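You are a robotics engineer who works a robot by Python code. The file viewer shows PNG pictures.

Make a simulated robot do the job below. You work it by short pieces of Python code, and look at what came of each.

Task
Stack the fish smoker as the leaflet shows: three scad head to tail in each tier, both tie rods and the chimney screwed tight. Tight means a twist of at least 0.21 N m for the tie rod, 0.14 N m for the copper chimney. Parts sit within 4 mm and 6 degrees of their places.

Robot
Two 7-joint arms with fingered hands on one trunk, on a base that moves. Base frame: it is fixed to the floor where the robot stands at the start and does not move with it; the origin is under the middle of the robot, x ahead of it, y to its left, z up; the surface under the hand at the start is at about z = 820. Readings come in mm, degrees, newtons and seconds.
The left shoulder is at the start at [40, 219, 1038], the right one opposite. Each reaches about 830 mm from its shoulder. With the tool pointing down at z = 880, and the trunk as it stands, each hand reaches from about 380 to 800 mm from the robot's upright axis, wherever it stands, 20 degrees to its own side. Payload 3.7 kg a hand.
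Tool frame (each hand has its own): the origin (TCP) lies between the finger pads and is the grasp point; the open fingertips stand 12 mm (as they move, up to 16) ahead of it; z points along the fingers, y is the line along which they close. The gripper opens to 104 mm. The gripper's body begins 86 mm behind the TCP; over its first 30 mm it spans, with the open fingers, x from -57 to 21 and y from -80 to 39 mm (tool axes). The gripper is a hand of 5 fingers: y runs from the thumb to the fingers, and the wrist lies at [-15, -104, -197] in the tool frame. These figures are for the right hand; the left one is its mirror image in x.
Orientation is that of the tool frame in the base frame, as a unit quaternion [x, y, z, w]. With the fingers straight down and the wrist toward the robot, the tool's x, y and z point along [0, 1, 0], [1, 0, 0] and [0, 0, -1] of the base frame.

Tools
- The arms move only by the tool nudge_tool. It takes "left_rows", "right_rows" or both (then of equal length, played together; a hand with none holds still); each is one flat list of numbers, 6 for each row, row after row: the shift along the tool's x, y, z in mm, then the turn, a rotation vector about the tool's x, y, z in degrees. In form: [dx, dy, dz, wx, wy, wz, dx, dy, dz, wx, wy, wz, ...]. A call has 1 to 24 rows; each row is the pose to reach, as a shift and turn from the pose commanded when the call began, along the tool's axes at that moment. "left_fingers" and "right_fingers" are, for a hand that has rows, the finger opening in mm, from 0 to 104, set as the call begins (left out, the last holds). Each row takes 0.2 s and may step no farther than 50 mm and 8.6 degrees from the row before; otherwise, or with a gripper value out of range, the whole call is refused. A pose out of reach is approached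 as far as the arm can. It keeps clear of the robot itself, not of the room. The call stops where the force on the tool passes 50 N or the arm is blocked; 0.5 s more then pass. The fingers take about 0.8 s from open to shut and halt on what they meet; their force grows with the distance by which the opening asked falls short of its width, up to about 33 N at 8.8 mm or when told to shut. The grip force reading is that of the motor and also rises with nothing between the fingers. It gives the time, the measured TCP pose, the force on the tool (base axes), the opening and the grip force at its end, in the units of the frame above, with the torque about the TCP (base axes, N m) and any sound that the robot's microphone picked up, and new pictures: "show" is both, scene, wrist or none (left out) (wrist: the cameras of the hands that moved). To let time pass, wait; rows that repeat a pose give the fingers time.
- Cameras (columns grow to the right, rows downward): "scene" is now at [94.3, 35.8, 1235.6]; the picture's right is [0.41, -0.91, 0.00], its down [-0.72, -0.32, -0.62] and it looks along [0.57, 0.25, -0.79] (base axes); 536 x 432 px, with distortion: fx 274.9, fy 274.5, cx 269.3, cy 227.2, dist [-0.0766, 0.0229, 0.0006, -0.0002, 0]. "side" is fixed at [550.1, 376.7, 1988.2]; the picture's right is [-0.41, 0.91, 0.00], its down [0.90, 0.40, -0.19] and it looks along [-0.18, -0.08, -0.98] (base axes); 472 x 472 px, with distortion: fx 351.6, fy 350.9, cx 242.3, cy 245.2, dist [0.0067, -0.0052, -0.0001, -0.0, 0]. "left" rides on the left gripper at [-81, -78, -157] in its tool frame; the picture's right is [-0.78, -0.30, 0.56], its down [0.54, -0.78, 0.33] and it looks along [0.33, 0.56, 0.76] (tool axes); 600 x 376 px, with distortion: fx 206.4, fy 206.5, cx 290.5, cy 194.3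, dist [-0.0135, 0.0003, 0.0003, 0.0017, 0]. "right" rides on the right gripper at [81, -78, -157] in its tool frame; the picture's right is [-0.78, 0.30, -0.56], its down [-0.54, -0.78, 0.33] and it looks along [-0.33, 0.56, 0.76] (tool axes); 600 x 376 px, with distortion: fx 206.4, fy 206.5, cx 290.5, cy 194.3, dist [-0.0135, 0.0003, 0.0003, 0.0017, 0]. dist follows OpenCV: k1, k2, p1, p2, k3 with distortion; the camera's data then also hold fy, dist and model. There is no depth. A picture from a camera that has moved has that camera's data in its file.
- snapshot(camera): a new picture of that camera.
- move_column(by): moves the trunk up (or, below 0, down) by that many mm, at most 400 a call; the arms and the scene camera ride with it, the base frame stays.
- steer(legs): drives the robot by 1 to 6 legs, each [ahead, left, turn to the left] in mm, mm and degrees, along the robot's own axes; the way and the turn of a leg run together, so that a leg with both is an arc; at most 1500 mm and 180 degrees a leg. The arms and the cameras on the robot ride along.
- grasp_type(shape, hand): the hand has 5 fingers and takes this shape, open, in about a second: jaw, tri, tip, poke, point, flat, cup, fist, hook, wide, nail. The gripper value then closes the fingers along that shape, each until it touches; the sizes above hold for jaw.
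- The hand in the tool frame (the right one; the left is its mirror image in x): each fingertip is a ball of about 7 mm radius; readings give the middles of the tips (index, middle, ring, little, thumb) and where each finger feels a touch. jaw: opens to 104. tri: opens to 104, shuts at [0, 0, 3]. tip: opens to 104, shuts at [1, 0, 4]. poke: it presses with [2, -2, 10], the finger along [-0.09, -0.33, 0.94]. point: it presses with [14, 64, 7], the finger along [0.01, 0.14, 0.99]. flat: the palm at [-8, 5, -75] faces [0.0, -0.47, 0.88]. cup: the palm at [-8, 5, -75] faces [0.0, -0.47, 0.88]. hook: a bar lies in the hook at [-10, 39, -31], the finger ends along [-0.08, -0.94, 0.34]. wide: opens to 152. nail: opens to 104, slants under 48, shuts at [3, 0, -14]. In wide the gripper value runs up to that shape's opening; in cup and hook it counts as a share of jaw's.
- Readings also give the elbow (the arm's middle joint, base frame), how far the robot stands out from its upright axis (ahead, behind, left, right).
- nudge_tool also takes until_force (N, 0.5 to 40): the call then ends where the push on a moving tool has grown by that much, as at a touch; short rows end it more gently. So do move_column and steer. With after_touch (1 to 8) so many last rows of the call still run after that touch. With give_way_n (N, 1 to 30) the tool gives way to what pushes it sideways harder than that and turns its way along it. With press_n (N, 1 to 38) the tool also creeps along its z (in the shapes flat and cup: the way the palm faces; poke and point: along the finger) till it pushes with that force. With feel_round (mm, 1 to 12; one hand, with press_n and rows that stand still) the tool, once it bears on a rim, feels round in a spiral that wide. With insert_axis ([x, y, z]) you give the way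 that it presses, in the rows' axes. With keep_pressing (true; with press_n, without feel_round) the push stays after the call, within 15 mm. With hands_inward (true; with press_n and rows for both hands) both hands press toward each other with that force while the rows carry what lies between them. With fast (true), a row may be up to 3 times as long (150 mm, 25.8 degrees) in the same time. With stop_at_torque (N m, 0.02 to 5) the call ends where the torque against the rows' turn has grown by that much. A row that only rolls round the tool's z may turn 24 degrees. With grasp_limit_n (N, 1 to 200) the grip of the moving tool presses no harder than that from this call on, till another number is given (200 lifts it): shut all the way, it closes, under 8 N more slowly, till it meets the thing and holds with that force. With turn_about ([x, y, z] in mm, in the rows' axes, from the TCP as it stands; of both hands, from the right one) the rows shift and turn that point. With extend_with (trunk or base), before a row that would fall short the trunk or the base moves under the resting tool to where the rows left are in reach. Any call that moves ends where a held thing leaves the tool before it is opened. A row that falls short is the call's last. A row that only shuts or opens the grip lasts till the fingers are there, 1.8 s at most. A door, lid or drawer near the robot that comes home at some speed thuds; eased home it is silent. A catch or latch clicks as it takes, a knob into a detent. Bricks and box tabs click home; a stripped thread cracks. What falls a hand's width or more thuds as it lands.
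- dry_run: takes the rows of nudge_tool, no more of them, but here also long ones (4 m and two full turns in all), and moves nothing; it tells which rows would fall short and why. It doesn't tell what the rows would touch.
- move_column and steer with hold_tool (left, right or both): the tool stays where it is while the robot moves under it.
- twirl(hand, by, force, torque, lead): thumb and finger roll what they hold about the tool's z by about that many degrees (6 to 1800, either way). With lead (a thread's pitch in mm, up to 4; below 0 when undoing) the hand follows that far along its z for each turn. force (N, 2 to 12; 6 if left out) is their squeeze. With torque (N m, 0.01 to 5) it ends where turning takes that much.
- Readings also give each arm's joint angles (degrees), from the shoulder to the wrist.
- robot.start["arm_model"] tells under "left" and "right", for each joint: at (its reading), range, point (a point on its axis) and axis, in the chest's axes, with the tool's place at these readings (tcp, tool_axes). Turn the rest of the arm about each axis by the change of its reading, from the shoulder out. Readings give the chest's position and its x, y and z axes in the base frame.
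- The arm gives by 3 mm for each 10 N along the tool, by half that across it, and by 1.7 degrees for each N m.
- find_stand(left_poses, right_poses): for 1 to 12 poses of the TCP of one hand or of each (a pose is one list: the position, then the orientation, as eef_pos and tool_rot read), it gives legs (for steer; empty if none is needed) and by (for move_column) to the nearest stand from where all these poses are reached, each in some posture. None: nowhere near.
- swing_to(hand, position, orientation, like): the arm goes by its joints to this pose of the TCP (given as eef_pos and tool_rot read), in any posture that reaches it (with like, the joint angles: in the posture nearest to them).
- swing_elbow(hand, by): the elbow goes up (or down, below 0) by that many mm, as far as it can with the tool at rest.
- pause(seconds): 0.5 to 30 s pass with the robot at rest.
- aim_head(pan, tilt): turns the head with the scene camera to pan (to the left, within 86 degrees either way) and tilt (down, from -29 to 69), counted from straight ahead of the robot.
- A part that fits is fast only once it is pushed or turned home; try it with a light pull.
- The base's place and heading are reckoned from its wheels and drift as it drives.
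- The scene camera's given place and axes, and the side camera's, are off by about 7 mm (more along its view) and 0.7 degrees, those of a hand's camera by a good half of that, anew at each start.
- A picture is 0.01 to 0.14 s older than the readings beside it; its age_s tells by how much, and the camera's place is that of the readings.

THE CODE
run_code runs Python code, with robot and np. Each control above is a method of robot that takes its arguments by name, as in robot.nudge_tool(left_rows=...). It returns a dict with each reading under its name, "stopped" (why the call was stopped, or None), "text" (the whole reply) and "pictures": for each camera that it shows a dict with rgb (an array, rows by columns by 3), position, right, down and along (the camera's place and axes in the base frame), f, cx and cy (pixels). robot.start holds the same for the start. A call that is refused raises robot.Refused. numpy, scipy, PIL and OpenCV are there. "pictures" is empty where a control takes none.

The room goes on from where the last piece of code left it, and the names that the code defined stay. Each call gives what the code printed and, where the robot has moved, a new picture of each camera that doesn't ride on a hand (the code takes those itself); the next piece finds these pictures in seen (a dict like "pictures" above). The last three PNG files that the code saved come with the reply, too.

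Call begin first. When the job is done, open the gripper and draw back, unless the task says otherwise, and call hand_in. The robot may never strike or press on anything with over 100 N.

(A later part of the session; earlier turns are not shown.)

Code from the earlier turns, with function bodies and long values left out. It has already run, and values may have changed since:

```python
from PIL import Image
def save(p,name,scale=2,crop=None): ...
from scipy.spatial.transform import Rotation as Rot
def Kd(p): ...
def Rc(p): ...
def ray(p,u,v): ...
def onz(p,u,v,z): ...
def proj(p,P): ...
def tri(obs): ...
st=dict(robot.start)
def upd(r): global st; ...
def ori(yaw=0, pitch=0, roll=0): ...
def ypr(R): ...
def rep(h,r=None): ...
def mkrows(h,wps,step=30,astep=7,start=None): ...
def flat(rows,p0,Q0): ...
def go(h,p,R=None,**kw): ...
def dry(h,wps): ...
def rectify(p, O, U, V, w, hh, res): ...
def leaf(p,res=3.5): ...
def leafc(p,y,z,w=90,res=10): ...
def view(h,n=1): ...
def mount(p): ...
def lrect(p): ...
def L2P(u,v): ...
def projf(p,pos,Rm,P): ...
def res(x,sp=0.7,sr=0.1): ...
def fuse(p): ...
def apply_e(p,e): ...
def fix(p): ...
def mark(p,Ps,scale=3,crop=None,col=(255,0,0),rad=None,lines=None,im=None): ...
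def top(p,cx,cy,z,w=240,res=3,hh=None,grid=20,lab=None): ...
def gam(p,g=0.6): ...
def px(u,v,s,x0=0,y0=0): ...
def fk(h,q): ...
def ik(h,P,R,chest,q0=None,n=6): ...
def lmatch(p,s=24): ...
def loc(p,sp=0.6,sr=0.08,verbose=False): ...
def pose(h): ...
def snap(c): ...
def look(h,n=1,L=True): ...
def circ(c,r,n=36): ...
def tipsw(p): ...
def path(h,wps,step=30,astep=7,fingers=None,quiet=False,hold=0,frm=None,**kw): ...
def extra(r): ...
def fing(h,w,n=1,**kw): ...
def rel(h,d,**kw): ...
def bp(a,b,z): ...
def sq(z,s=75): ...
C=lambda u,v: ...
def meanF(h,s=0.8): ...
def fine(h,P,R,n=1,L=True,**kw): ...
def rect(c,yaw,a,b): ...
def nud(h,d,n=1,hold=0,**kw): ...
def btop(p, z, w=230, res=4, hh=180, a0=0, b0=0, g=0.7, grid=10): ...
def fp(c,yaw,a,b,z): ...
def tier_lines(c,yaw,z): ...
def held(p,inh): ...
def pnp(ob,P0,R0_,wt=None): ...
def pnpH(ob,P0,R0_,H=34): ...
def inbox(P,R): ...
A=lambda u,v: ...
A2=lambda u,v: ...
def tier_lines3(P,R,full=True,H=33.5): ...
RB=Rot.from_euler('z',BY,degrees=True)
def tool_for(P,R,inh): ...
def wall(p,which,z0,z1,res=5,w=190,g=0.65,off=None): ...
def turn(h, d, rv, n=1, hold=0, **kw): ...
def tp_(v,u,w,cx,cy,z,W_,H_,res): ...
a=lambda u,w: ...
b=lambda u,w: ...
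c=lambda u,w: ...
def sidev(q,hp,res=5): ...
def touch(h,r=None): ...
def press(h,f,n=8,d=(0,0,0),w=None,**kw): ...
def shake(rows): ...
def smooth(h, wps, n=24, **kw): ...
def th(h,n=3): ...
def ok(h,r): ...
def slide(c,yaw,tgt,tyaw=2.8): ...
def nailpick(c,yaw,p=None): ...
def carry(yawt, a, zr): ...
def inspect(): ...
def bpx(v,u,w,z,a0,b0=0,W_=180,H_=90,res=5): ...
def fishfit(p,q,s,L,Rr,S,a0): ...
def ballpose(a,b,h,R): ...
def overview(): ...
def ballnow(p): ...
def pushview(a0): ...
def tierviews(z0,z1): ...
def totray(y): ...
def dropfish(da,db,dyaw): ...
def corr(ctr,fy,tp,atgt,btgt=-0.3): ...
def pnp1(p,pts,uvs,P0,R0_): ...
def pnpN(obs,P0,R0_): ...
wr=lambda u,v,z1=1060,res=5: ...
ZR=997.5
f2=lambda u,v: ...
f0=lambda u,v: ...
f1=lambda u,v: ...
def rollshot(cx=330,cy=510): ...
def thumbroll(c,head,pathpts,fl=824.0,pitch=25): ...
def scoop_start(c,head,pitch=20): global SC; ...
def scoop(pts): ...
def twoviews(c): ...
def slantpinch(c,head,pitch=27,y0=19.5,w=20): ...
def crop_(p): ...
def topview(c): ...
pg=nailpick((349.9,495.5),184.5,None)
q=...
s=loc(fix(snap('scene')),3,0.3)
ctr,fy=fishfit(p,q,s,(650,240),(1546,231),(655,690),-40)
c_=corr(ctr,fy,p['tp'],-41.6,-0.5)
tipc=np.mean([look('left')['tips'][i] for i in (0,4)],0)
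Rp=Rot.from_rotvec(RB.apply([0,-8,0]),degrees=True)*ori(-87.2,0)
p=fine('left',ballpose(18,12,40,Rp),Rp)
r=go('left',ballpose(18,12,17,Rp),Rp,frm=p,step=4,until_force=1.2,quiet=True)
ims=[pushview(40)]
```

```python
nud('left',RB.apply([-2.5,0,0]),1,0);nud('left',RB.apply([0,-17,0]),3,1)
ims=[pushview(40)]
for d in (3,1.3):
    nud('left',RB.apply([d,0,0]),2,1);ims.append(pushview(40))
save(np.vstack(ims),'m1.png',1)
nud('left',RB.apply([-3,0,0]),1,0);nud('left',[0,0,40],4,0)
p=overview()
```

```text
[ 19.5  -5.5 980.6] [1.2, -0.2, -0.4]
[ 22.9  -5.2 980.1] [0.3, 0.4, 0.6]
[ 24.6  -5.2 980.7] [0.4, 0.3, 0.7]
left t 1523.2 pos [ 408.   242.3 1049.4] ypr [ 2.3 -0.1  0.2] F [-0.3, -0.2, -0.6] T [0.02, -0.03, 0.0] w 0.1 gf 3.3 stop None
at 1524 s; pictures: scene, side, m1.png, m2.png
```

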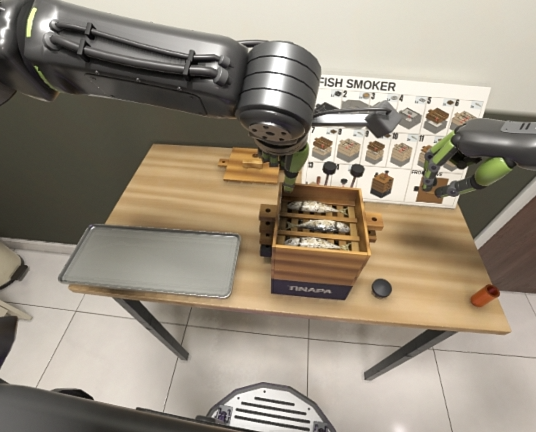

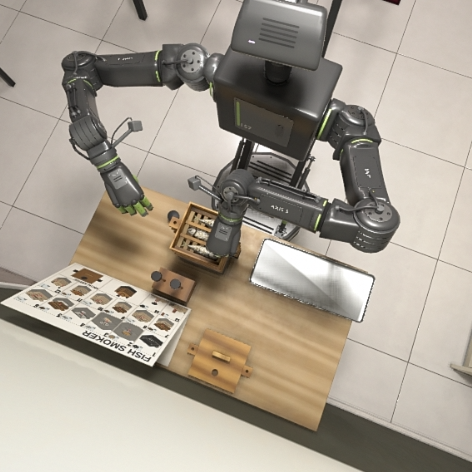

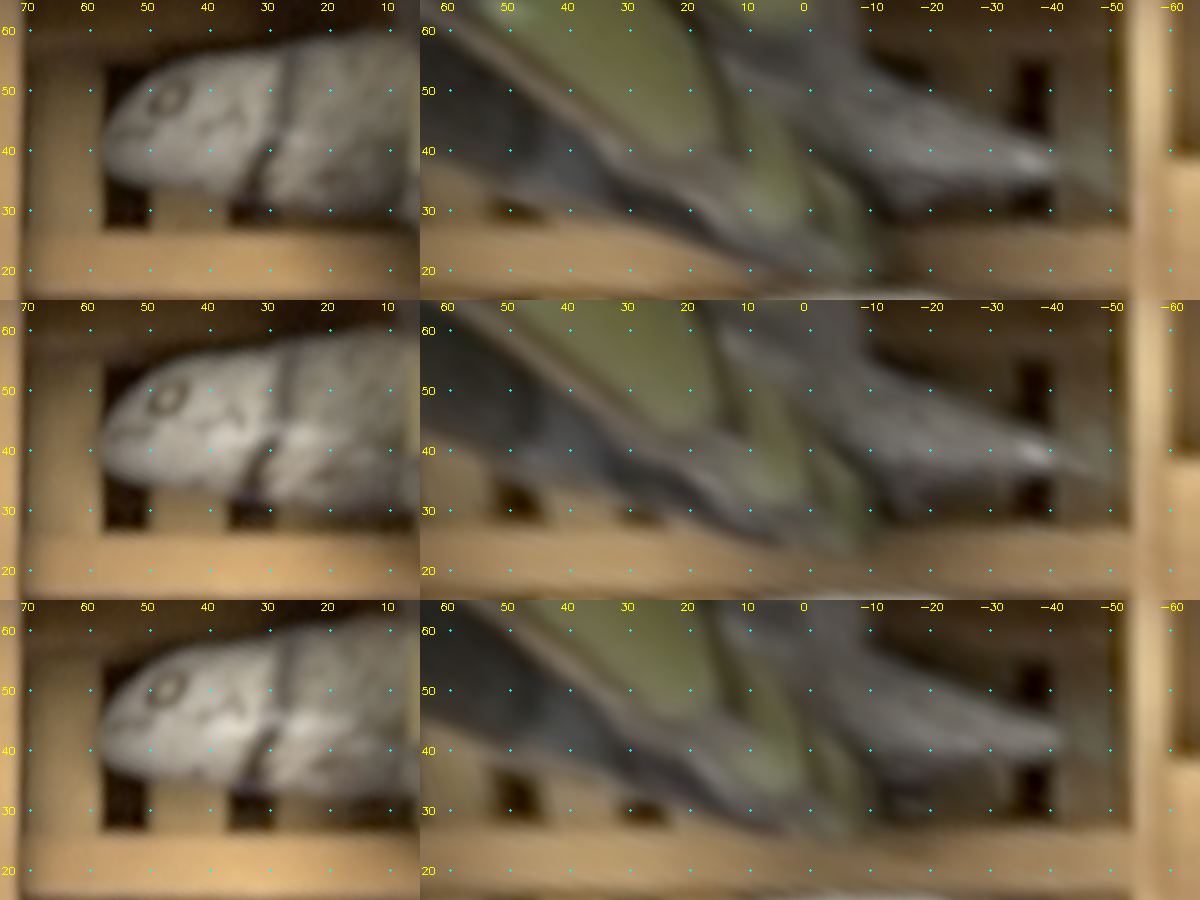

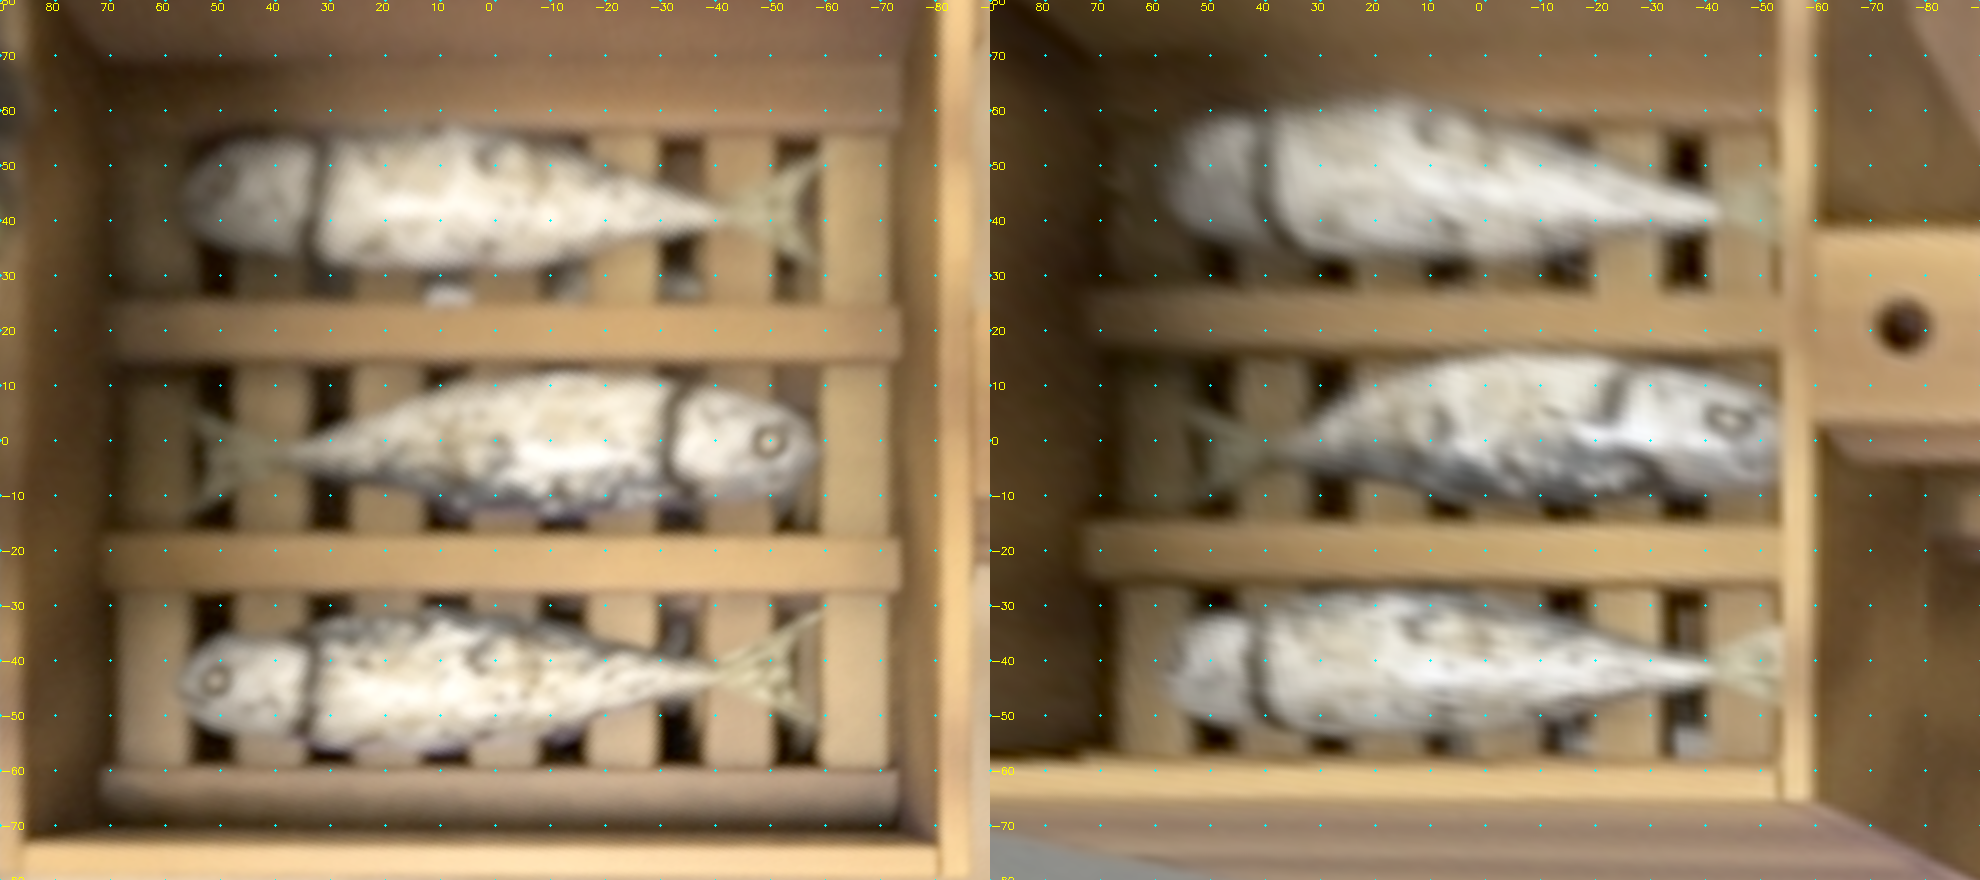

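```python
path('left',[([400,430,ZR+45],ori(-40,0)),([358,540,870],ori(-87,0)),([358,540,845],ori(-87,0))],step=25,astep=6,hold=1)
r=nud('left',[0,0,-12],6,0,until_force=2)
press('left',5,6)
r=turn('left',[3,-28,0],[0,0,0],10,1,press_n=5);rep('left')
nud('left',[0,0,50],4,0)
go('left',[480,470,900],ori(-40,0),quiet=True)
s=loc(fix(snap('scene')),3,0.3)
save(top(s,370,520,830,480,3,hh=240,grid=20),'m2.png',1)
s0=robot.start['pictures']['side'];s1=snap('side')
save(np.hstack([np.asarray(s0['rgb'])[200:350,220:400],np.asarray(s1['rgb'])[200:350,220:400]]),'m1.png',4)
```

```text
left t 1529.2 pos [357.2 540.3 842.8] ypr [-86.8   0.3  -0.4] F [0.4, -0.9, 0.3] T [0.02, 0.01, 0.01] w 0.1 gf 3.1 stop None
   > stopped in row 6 (left hand): the force on the tool changed by as much as was asked; the commanded pose now lies on the row's line, as far along as the tool got
press [357.3 540.  835.4] [0.2, -0.6, 7.5] 0.1 3.3 [None, None, None, None, [-3.2, -8.3, 8.9]] None
left t 1534.7 pos [360.3 511.7 836.6] ypr [-86.8   0.2  -0.2] F [-0.3, 1.9, 5.4] T [0.08, 0.02, 0.01] w 0.1 gf 3.3 stop None
at 1538 s; pictures: scene, side, m2.png, m1.png
```

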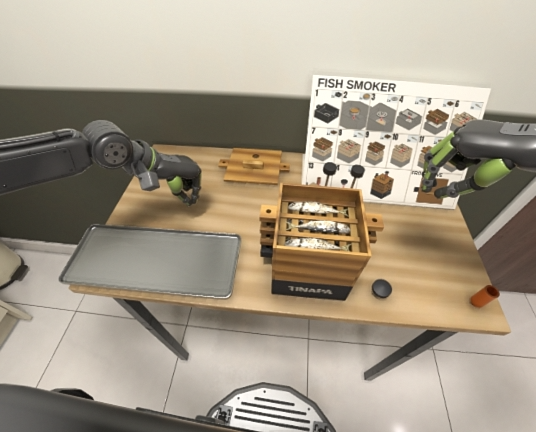

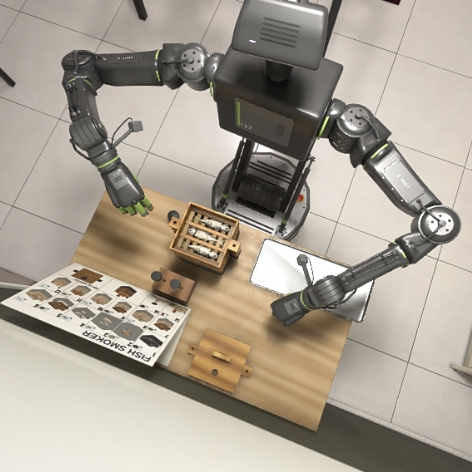

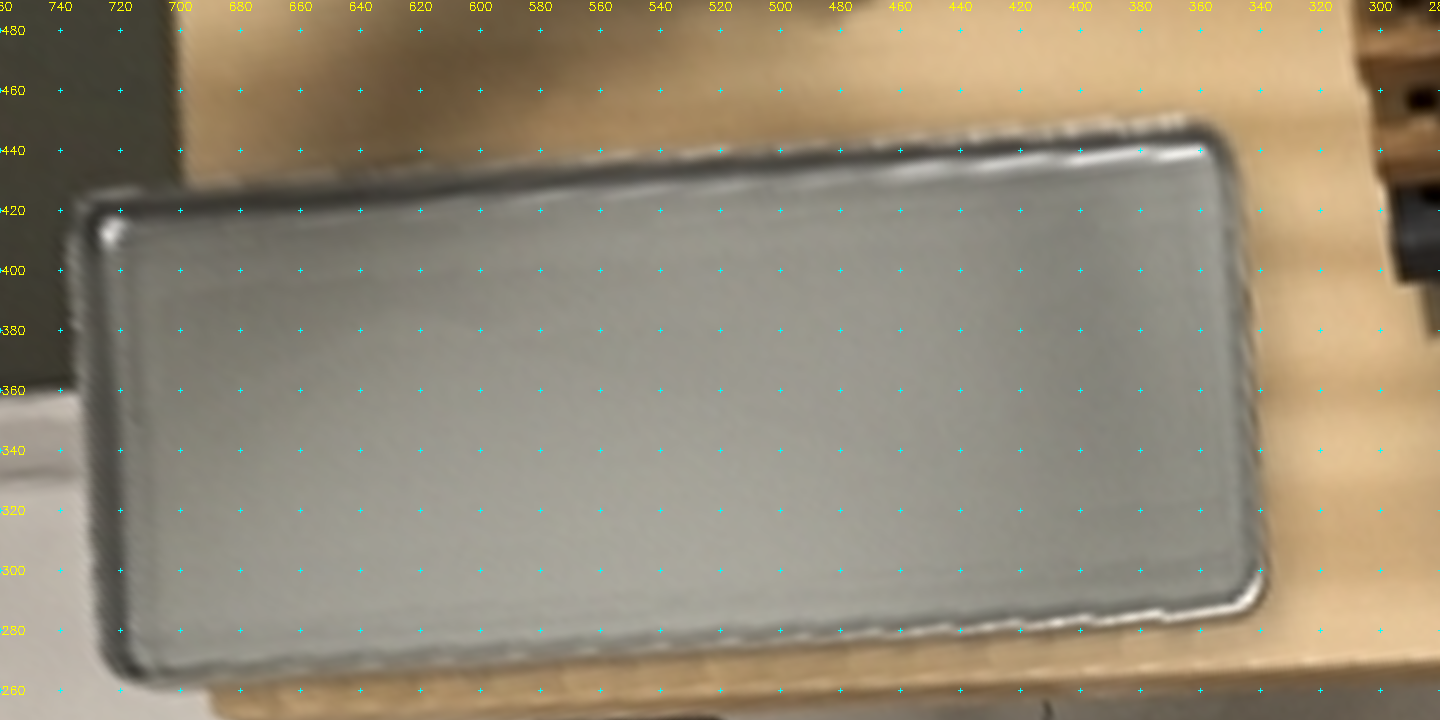

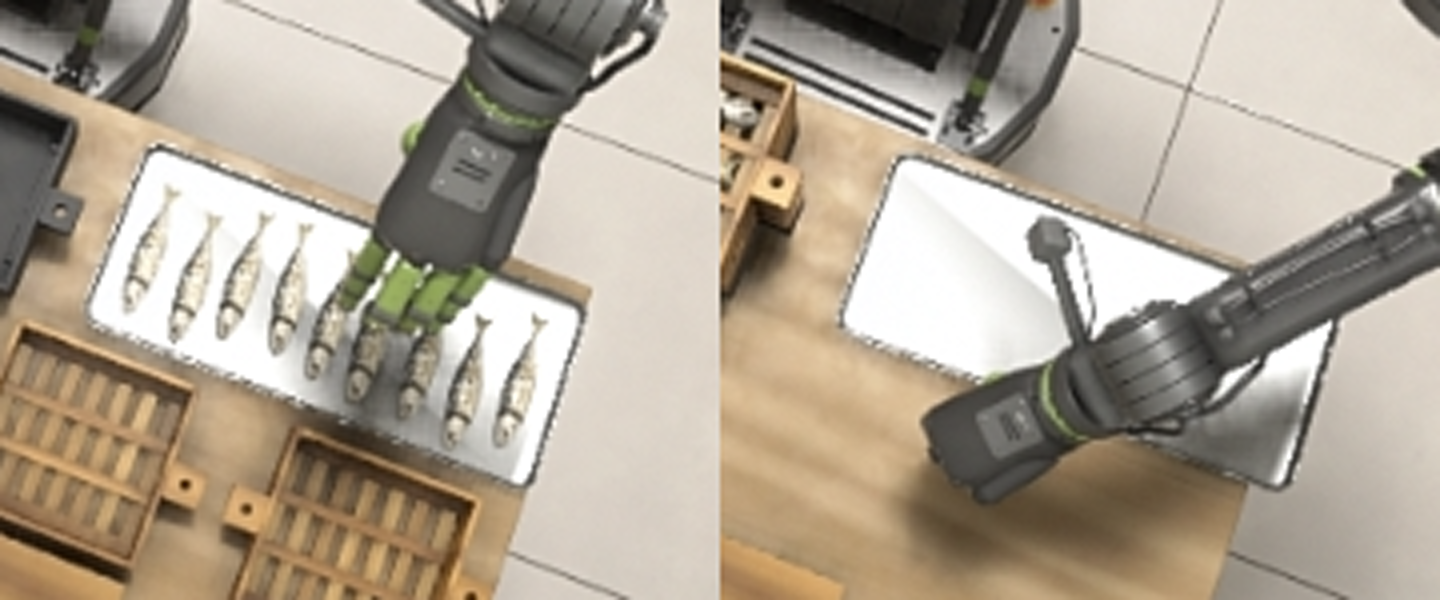

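```python
Rq=ori(-87,28);ti=np.array(look('left')['tips'][0])
Pi=lambda x,y,z:np.array([x,y,z])-Rq.apply(ti)
r=dry('left',[(Pi(345,748,880),Rq),(Pi(345,748,828),Rq)])
if 'every row is in reach' in r['text']:
    path('left',[(Pi(345,750,885),Rq),(Pi(345,750,850),Rq)],step=25,hold=1,quiet=True)
    p=fine('left',Pi(345,748,845),Rq)
    r=go('left',Pi(345,748,828),Rq,frm=p,step=4,until_force=2)
    p=look('left');print(tipsw(p)[[0,4]]);save(p,'m1.png',2)
```

```text
left hand would fall short: row 1, 2 (row 1: joint 5, 6 at its end (1 is at the shoulder); short by 15.0 mm and 3.0 degrees; no clear posture reaches the last pose from here; it does with the base 71.0 mm ahead and 71.0 to the left; it does with the tool turned by [30.0, 2.0, 0.0] degrees about the base axes; with extend_with the robot looks for a place from which the rows are in reach)
left fingertips at the last pose, as now bent (base frame): [[345.0, 743.0, 831.0], [354.0, 778.0, 877.0], [370.0, 785.0, 882.0], [382.0, 789.0, 887.0], [347.0, 753.0, 826.0]]
at 1539 s; pictures: scene, side
```

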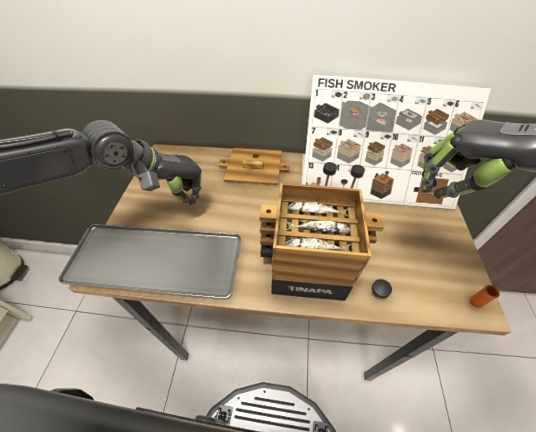

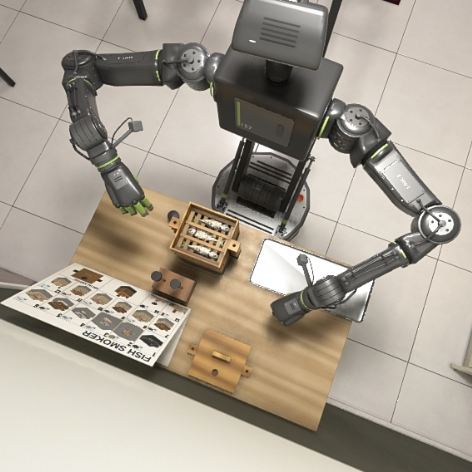

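```python
Rq=ori(3,0);tipc=np.mean([look('left')['tips'][i] for i in (0,4)],0)
Pi=lambda x,y,z:np.array([x,y,z])-Rq.apply(tipc)
r=dry('left',[(Pi(345,748,880),Rq),(Pi(345,748,828),Rq),(Pi(348,712,828),Rq)])
if 'every row is in reach' in r['text']:
    path('left',[(Pi(345,750,885),Rq),(Pi(345,750,850),Rq)],step=25,hold=1,quiet=True)
    p=fine('left',Pi(345,748,845),Rq)
    r=go('left',Pi(345,748,831),Rq,frm=p,step=4,until_force=2)
    if not r['stopped']:
        r=nud('left',[2,-34,0],12,1,until_force=6);rep('left')
    nud('left',[0,4,0],1,0);nud('left',[0,0,50],4,0)
    go('left',[560,520,930],ori(3,0),quiet=True,step=25)
    s=loc(fix(snap('scene')),3,0.3)
    save(top(s,370,520,830,480,3,hh=240,grid=20),'m2.png',1)
    s1=snap('side');save(np.hstack([np.asarray(s0['rgb'])[200:350,220:400],np.asarray(s1['rgb'])[200:350,220:400]]),'m1.png',4)
```

```text
every row is in reach
left fingertips at the last pose, as now bent (base frame): [[353.0, 707.0, 831.0], [344.0, 717.0, 888.0], [340.0, 733.0, 895.0], [339.0, 745.0, 901.0], [342.0, 708.0, 831.0]]
at [345.7 749.5 849.5] [ 3.4 -0.2  0.1]
left t 1546.9 pos [346.5 748.5 835.9] ypr [2.9 0.2 0.1] F [0.1, -0.8, 0.4] T [0.04, -0.02, 0.02] w 0.1 gf 3.4 stop None
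left t 1550.0 pos [348.2 715.8 834.7] ypr [2.9 0.4 0.1] F [0.2, 1.0, -0.3] T [0.0, 0.01, 0.04] w 0.1 gf 2.9 stop None
at 1556 s; pictures: scene, side, m2.png, m1.png
```

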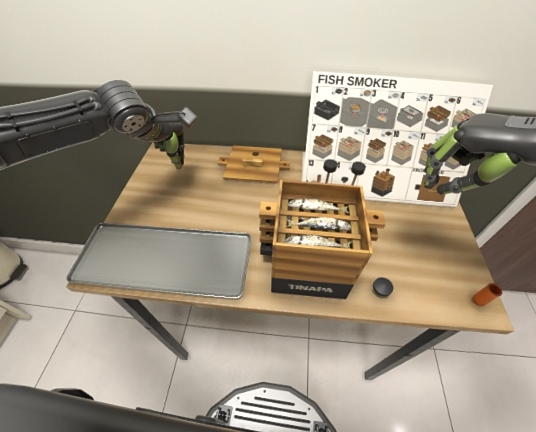

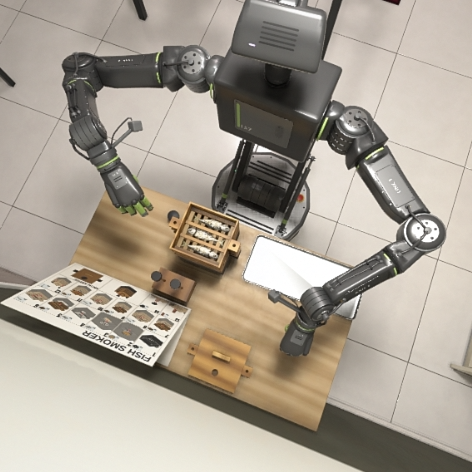

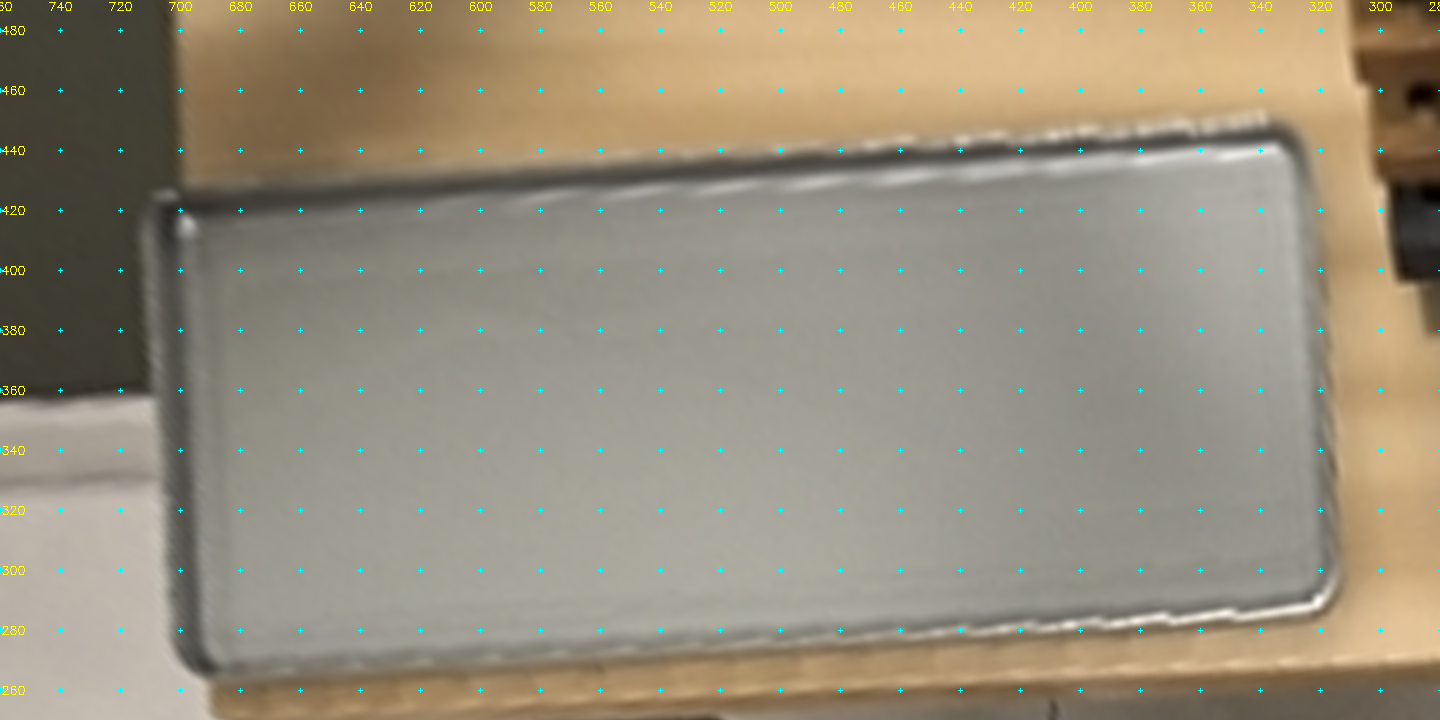

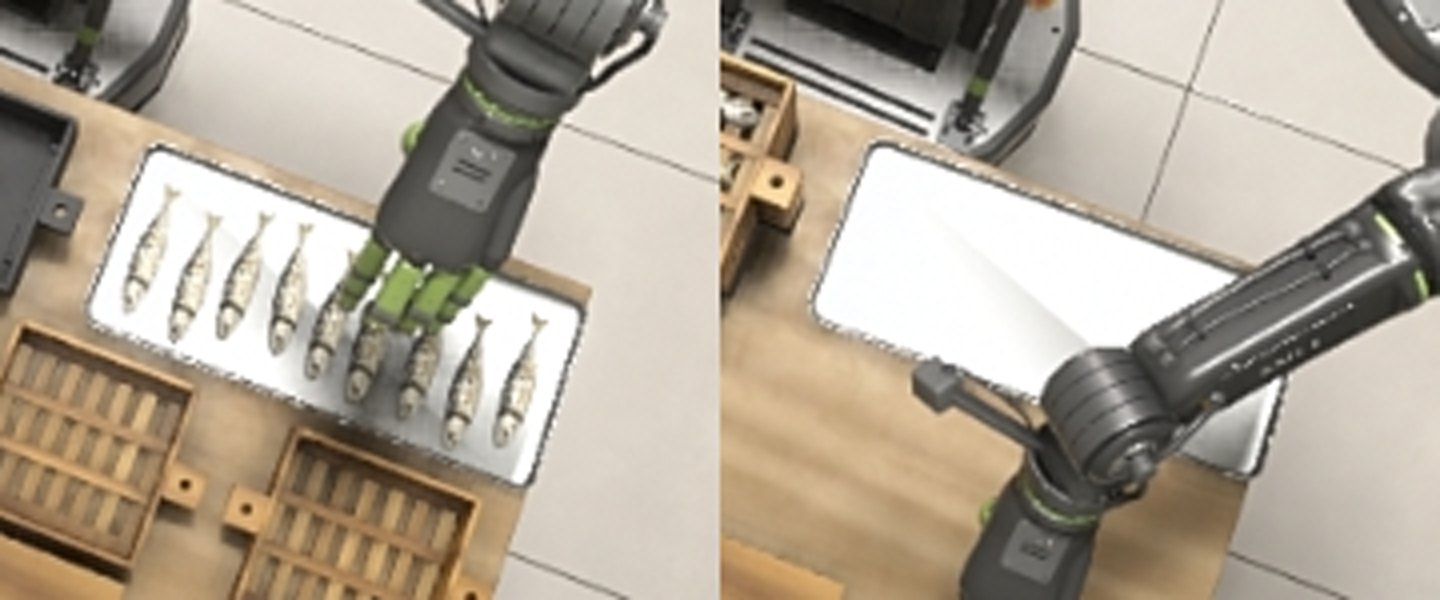

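```python
upd(robot.grasp_type(shape='tri',hand='left'));upd(robot.nudge_tool(left_rows=[0.]*6,left_fingers=28))
go('left',[700,415,900],ori(2.7,0),quiet=True,step=25,hold=1)
p=look('left');print(p.get('e'))
save(top(p,708,367,832.6,240,4.5,hh=190,grid=10),'m2.png',1)
save(top(p,697,367,852,100,8,hh=50,grid=10),'m1.png',1)
```

```text
None
at 1562 s; pictures: scene, side, m2.png, m1.png
```

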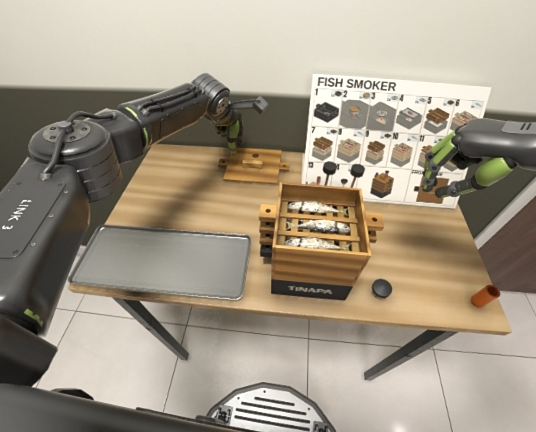

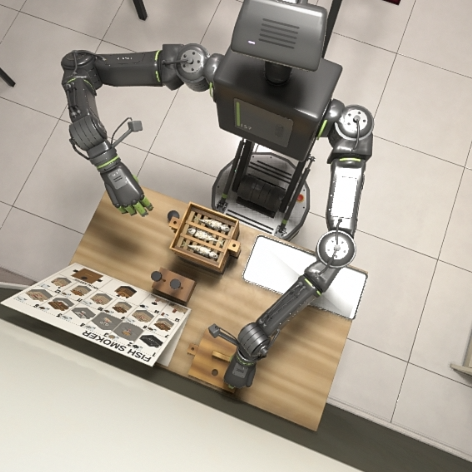

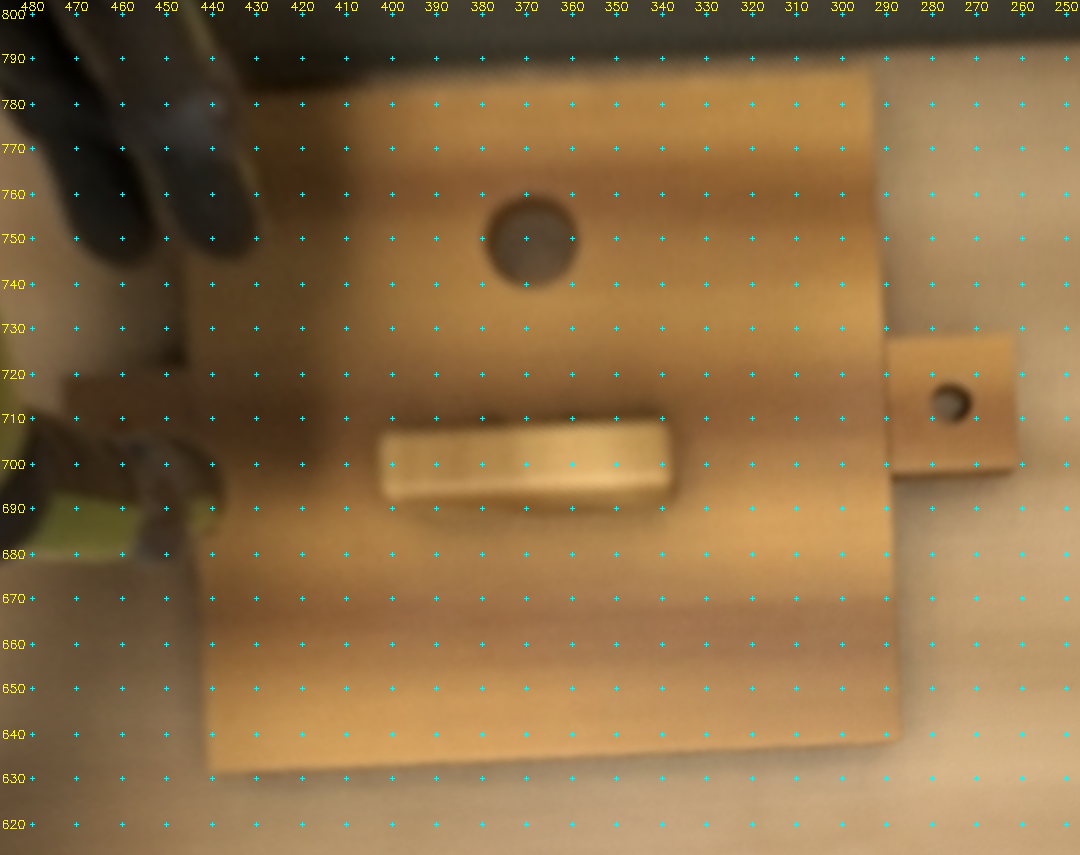

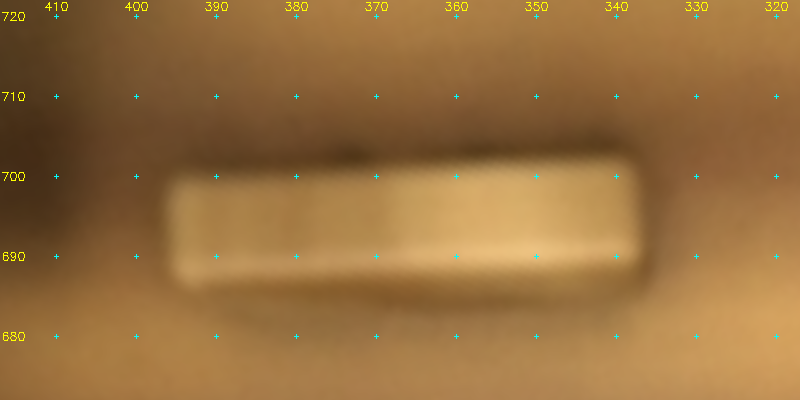

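```python
LC=(709.3,367.5);LY=2.5;Rg=ori(LY,0)
go('left',[694.7,366.8,875],Rg,frm=p,quiet=True,hold=1,step=15)
p=fine('left',[694.7,366.8,868],Rg)
r=go('left',[694.7,366.8,842],Rg,frm=p,step=3,until_force=2);print(r.get('left_touch'))
nud('left',[0,0,1.0]);
r=fing('left',0,4,grasp_limit_n=15)
p=look('left');RL=Rot.from_euler('z',LY,degrees=True);inhL=(p['tR'].inv().apply(np.array([*LC,832.6])-p['tp']),p['tR'].inv()*RL)
def lidlines(P,R):
    L=tier_lines3(P,R,full=False);return L+[P+R.apply(circ([40,0,0],10.5))]
def lidshot():
    p=look('left');P,R=held(p,inhL);return mark(p,[],scale=3,crop=(220,60,440,330),lines=lidlines(P,R))
ims=[lidshot()]
r=nud('left',[-3,0,15],4,2);print(r.get('left_touch'),meanF('left'),st['left_wrist_torque'],st['left_gripper_width']);ims.append(lidshot())
shake([[10,0,0,0,0,0],[-10,0,0,0,0,3],[0,-10,-5,0,0,-3],[0,0,0,0,0,0]]*2);th('left',10);ims.append(lidshot())
save(np.hstack(ims),'m1.png',1)
```

```text
at [693.4 366.4 868.4] [ 2.5 -0.1 -0.2]
left t 1567.7 pos [696.2 367.6 844.3] ypr [2.4 0.  0.2] F [1.0, -0.1, 0.3] T [0.0, 0.0, 0.01] w 27.4 gf 0.0 stop stopped in row 9 (left hand): the force on the tool changed by as much as was asked; the commanded pose now lies on the row's line, as far along as the tool got
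   > left_touch: [-, -, -, -, [-4.2, -25.0, 12.0]]
   > stopped in row 9 (left hand): the force on the tool changed by as much as was asked; the commanded pose now lies on the row's line, as far along as the tool got
[None, None, None, None, [-4.2, -25.0, 12.0]]
left t 1570.0 pos [696.4 367.1 846.1] ypr [2.4 0.2 0.3] F [0.4, 0.5, -0.4] T [-0.01, 0.0, 0.0] w 7.2 gf 14.9 stop None
   > left_mean force: [0.23, -0.1, 0.06]
   > left_touch: [[-7.8, 6.7, 3.9], [9.1, 6.6, 4.6], -, -, [0.5, -8.4, 2.6]]
   > right_mean force: [-0.1, -0.06, -0.08]
[[-7.5, 6.1, 4.6], [9.0, 6.2, 4.2], None, None, [-0.6, -7.6, 3.4]] [-0.1 -0.1 -1.8] [0.01, 0.05, 0.01] 7.1
1575.7 [693.8 367.2 860.5] 7.1 14.9 [[-8.3, 6.6, 3.4], [8.3, 6.5, 4.8], None, None, [-0.9, -7.6, 3.0]] None
1580.8 [[-9.0, 5.9, 4.0], [8.4, 5.7, 3.9], [-1.0, -7.8, 3.1]] 7.1 14.7 [[-8.6, 11.2, 4.6], [-1.1, -13.0, 2.7]]
at 1581 s; pictures: scene, side, m1.png
```

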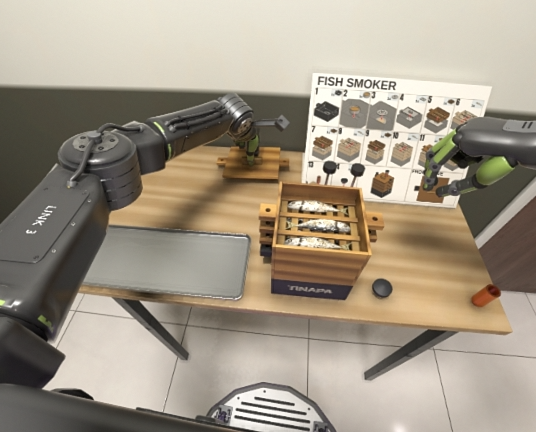

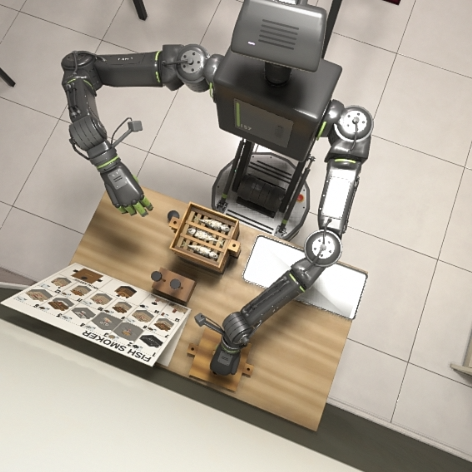

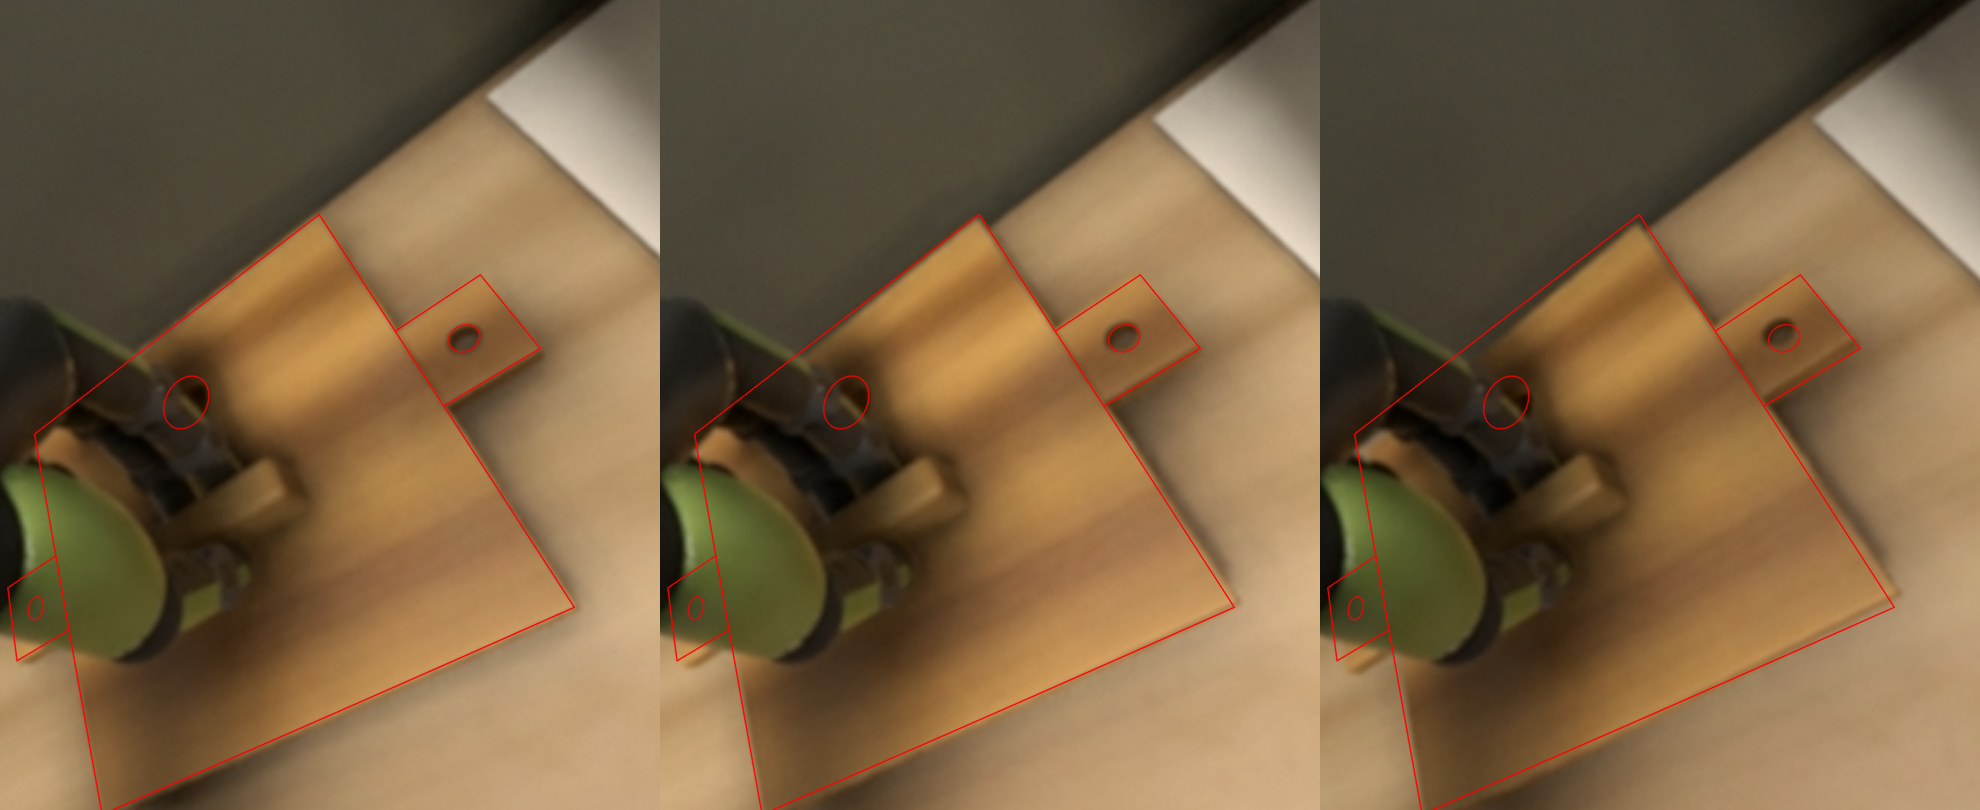

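```python
import inspect as _ins
import time
go('right',(420,-10,1053),ori(65,45))
Pt,Rt=tool_for(bp(-0.8,-0.3,1040),RB,inhL);print(Pt,ypr(Rt))
p0,R0_=pose('left')
dry('left',[((693.8,367.2,1050),R0_),((560,330,1055),R0_),(Pt,Rt),(Pt-[0,0,40],Rt)])
Image.fromarray(lidshot()).save('m1.png')
```

```text
right t 1582.9 pos [ 421.7   -9.6 1052.9] ypr [64.7 45.2 -0.1] F [-0.7, 0.3, -0.4] T [-0.03, -0.03, 0.01] w 3.5 gf 0.0 stop None
   > left_touch: [[-9.0, 5.7, 3.8], [9.1, 5.2, 4.4], -, -, [0.4, -8.0, 3.5]]
[ 376.1  182.8 1053.9] [2.7 0.2 0.3]
every row is in reach
left fingertips at the last pose, as now bent (base frame): [[387.0, 170.0, 1010.0], [385.0, 187.0, 1009.0], [369.0, 203.0, 1079.0], [367.0, 213.0, 1085.0], [362.0, 177.0, 1011.0]]
at 1583 s; pictures: scene, side, m1.png
```

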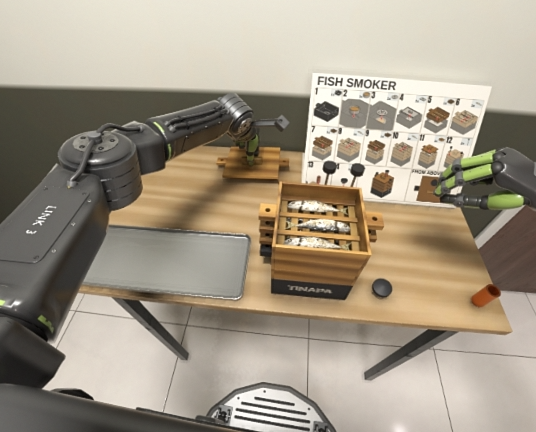

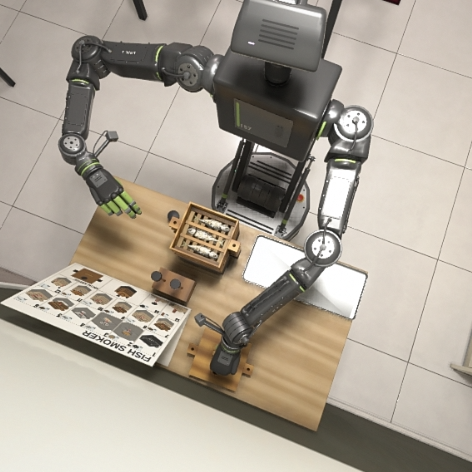

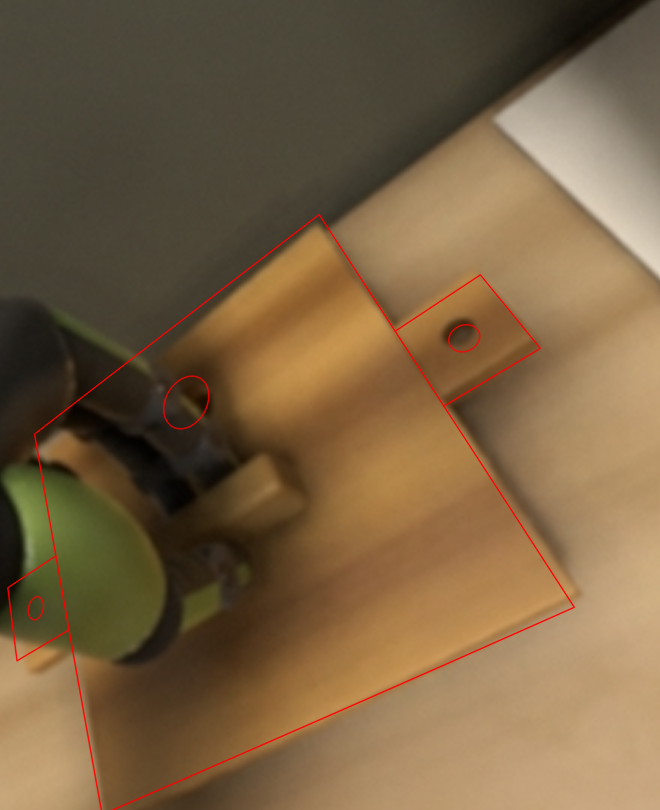

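```python
smooth('left',[((690,367.2,960),R0_),((640,360,1050),R0_)],n=14)
print(st['left_gripper_width'],st['left_wrist_force'])
p=look('left');P,R=held(p,inhL);Image.fromarray(mark(p,[],scale=3,crop=(220,60,440,330),lines=lidlines(P,R))).save('m1.png')
```

```text
left t 1585.8 pos [673.  365.6 990.3] ypr [2.3 0.1 0.1] F [-0.3, 0.4, 0.2] T [0.02, -0.01, 0.01] w 0.0 gf 10.3 stop stopped in row 11 (left hand): the held thing left the tool; the commanded pose is now the measured one
   > heard: thud
   > stopped in row 11 (left hand): the held thing left the tool; the commanded pose is now the measured one
0.0 [-0.3, 0.4, 0.2]
at 1586 s; pictures: scene, side, m1.png
```

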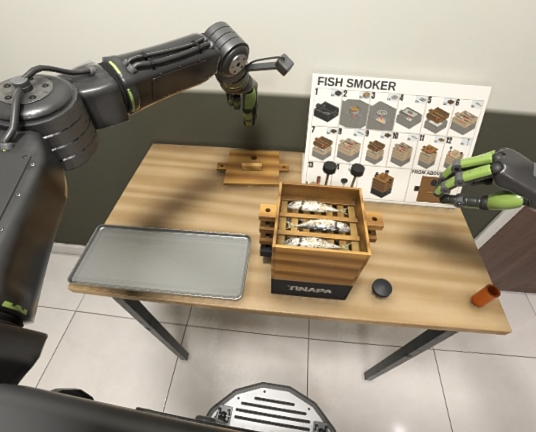

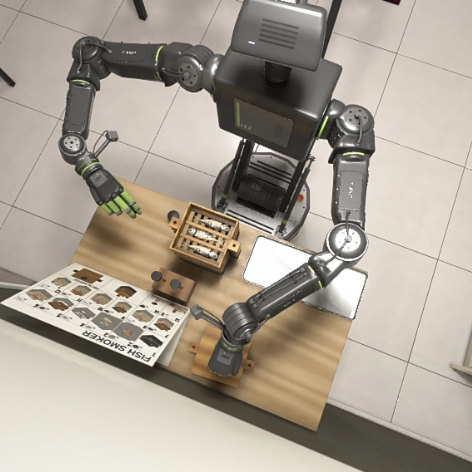

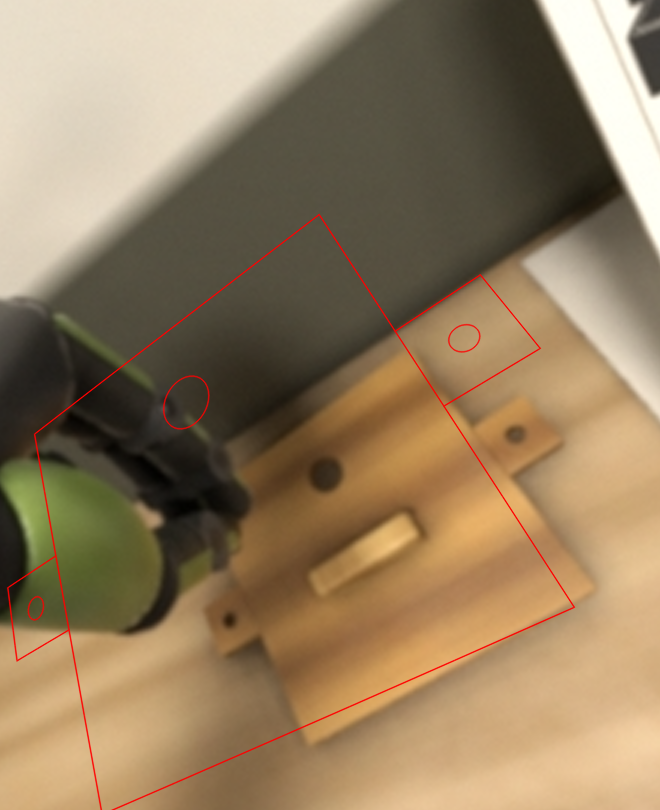

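```python
print(st['text'])
p=look('left');pl=p
Image.fromarray(top(p,705,365,832.6,260,4,220,10)).save('m1.png')
```

```text
time_s: 1586.3
left_eef_pos: [673.5, 359.9, 991.4]
left_tool_rot: [0.692, 0.722, 0.0, 0.0]
left_wrist_force: [-0.1, 0.0, 0.5]
left_mean force: [0.04, 0.18, 0.02]
left_wrist_torque: [0.02, -0.02, 0.02]
left_gripper_width: 0.0
left_finger_force: 15.4
left_shape: tri
left_fingertips: [[-8.7, 4.6, 4.4], [7.5, 1.6, 3.3], [25.1, -7.1, -59.6], [35.6, -8.2, -65.4], [-1.5, -3.1, 3.1]]
left_joint angles: [97.7, 19.9, -98.5, 55.2, 74.5, -60.6, 43.8]
left_elbow: [313.4, 524.6, 1188.0]
right_eef_pos: [421.7, -14.6, 1053.0]
right_tool_rot: [0.201, 0.902, 0.374, 0.084]
right_wrist_force: [-0.2, 0.8, 1.0]
right_mean force: [0.13, -0.16, 0.32]
right_wrist_torque: [-0.02, -0.04, -0.03]
right_gripper_width: 3.5
right_finger_force: 0.1
right_shape: tri
right_fingertips: [[8.5, 8.9, 3.4], [-9.5, 9.8, 3.7], [-25.6, -6.1, -56.3], [-35.9, -7.1, -61.8], [-0.9, -10.2, 2.5]]
right_joint angles: [32.7, 78.1, -31.3, 108.1, 153.6, -42.6, -73.9]
right_elbow: [63.5, -313.3, 1098.2]
trunk travel left (down, up): [-390.0, 81.0]
robot x, y, heading: [-29.4, 213.0, 0.2]
stands out: [747.0, 350.0, 378.0, 598.0]
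chest position: [-26.5, 213.3, 1153.5]
chest axes: [[1.0, -0.0001, -0.0024], [0.0001, 1.0, 0.0013], [0.0024, -0.0013, 1.0]]
head pan, tilt: [8.0, 52.0]
at 1587 s; pictures: scene, side, m1.png
```

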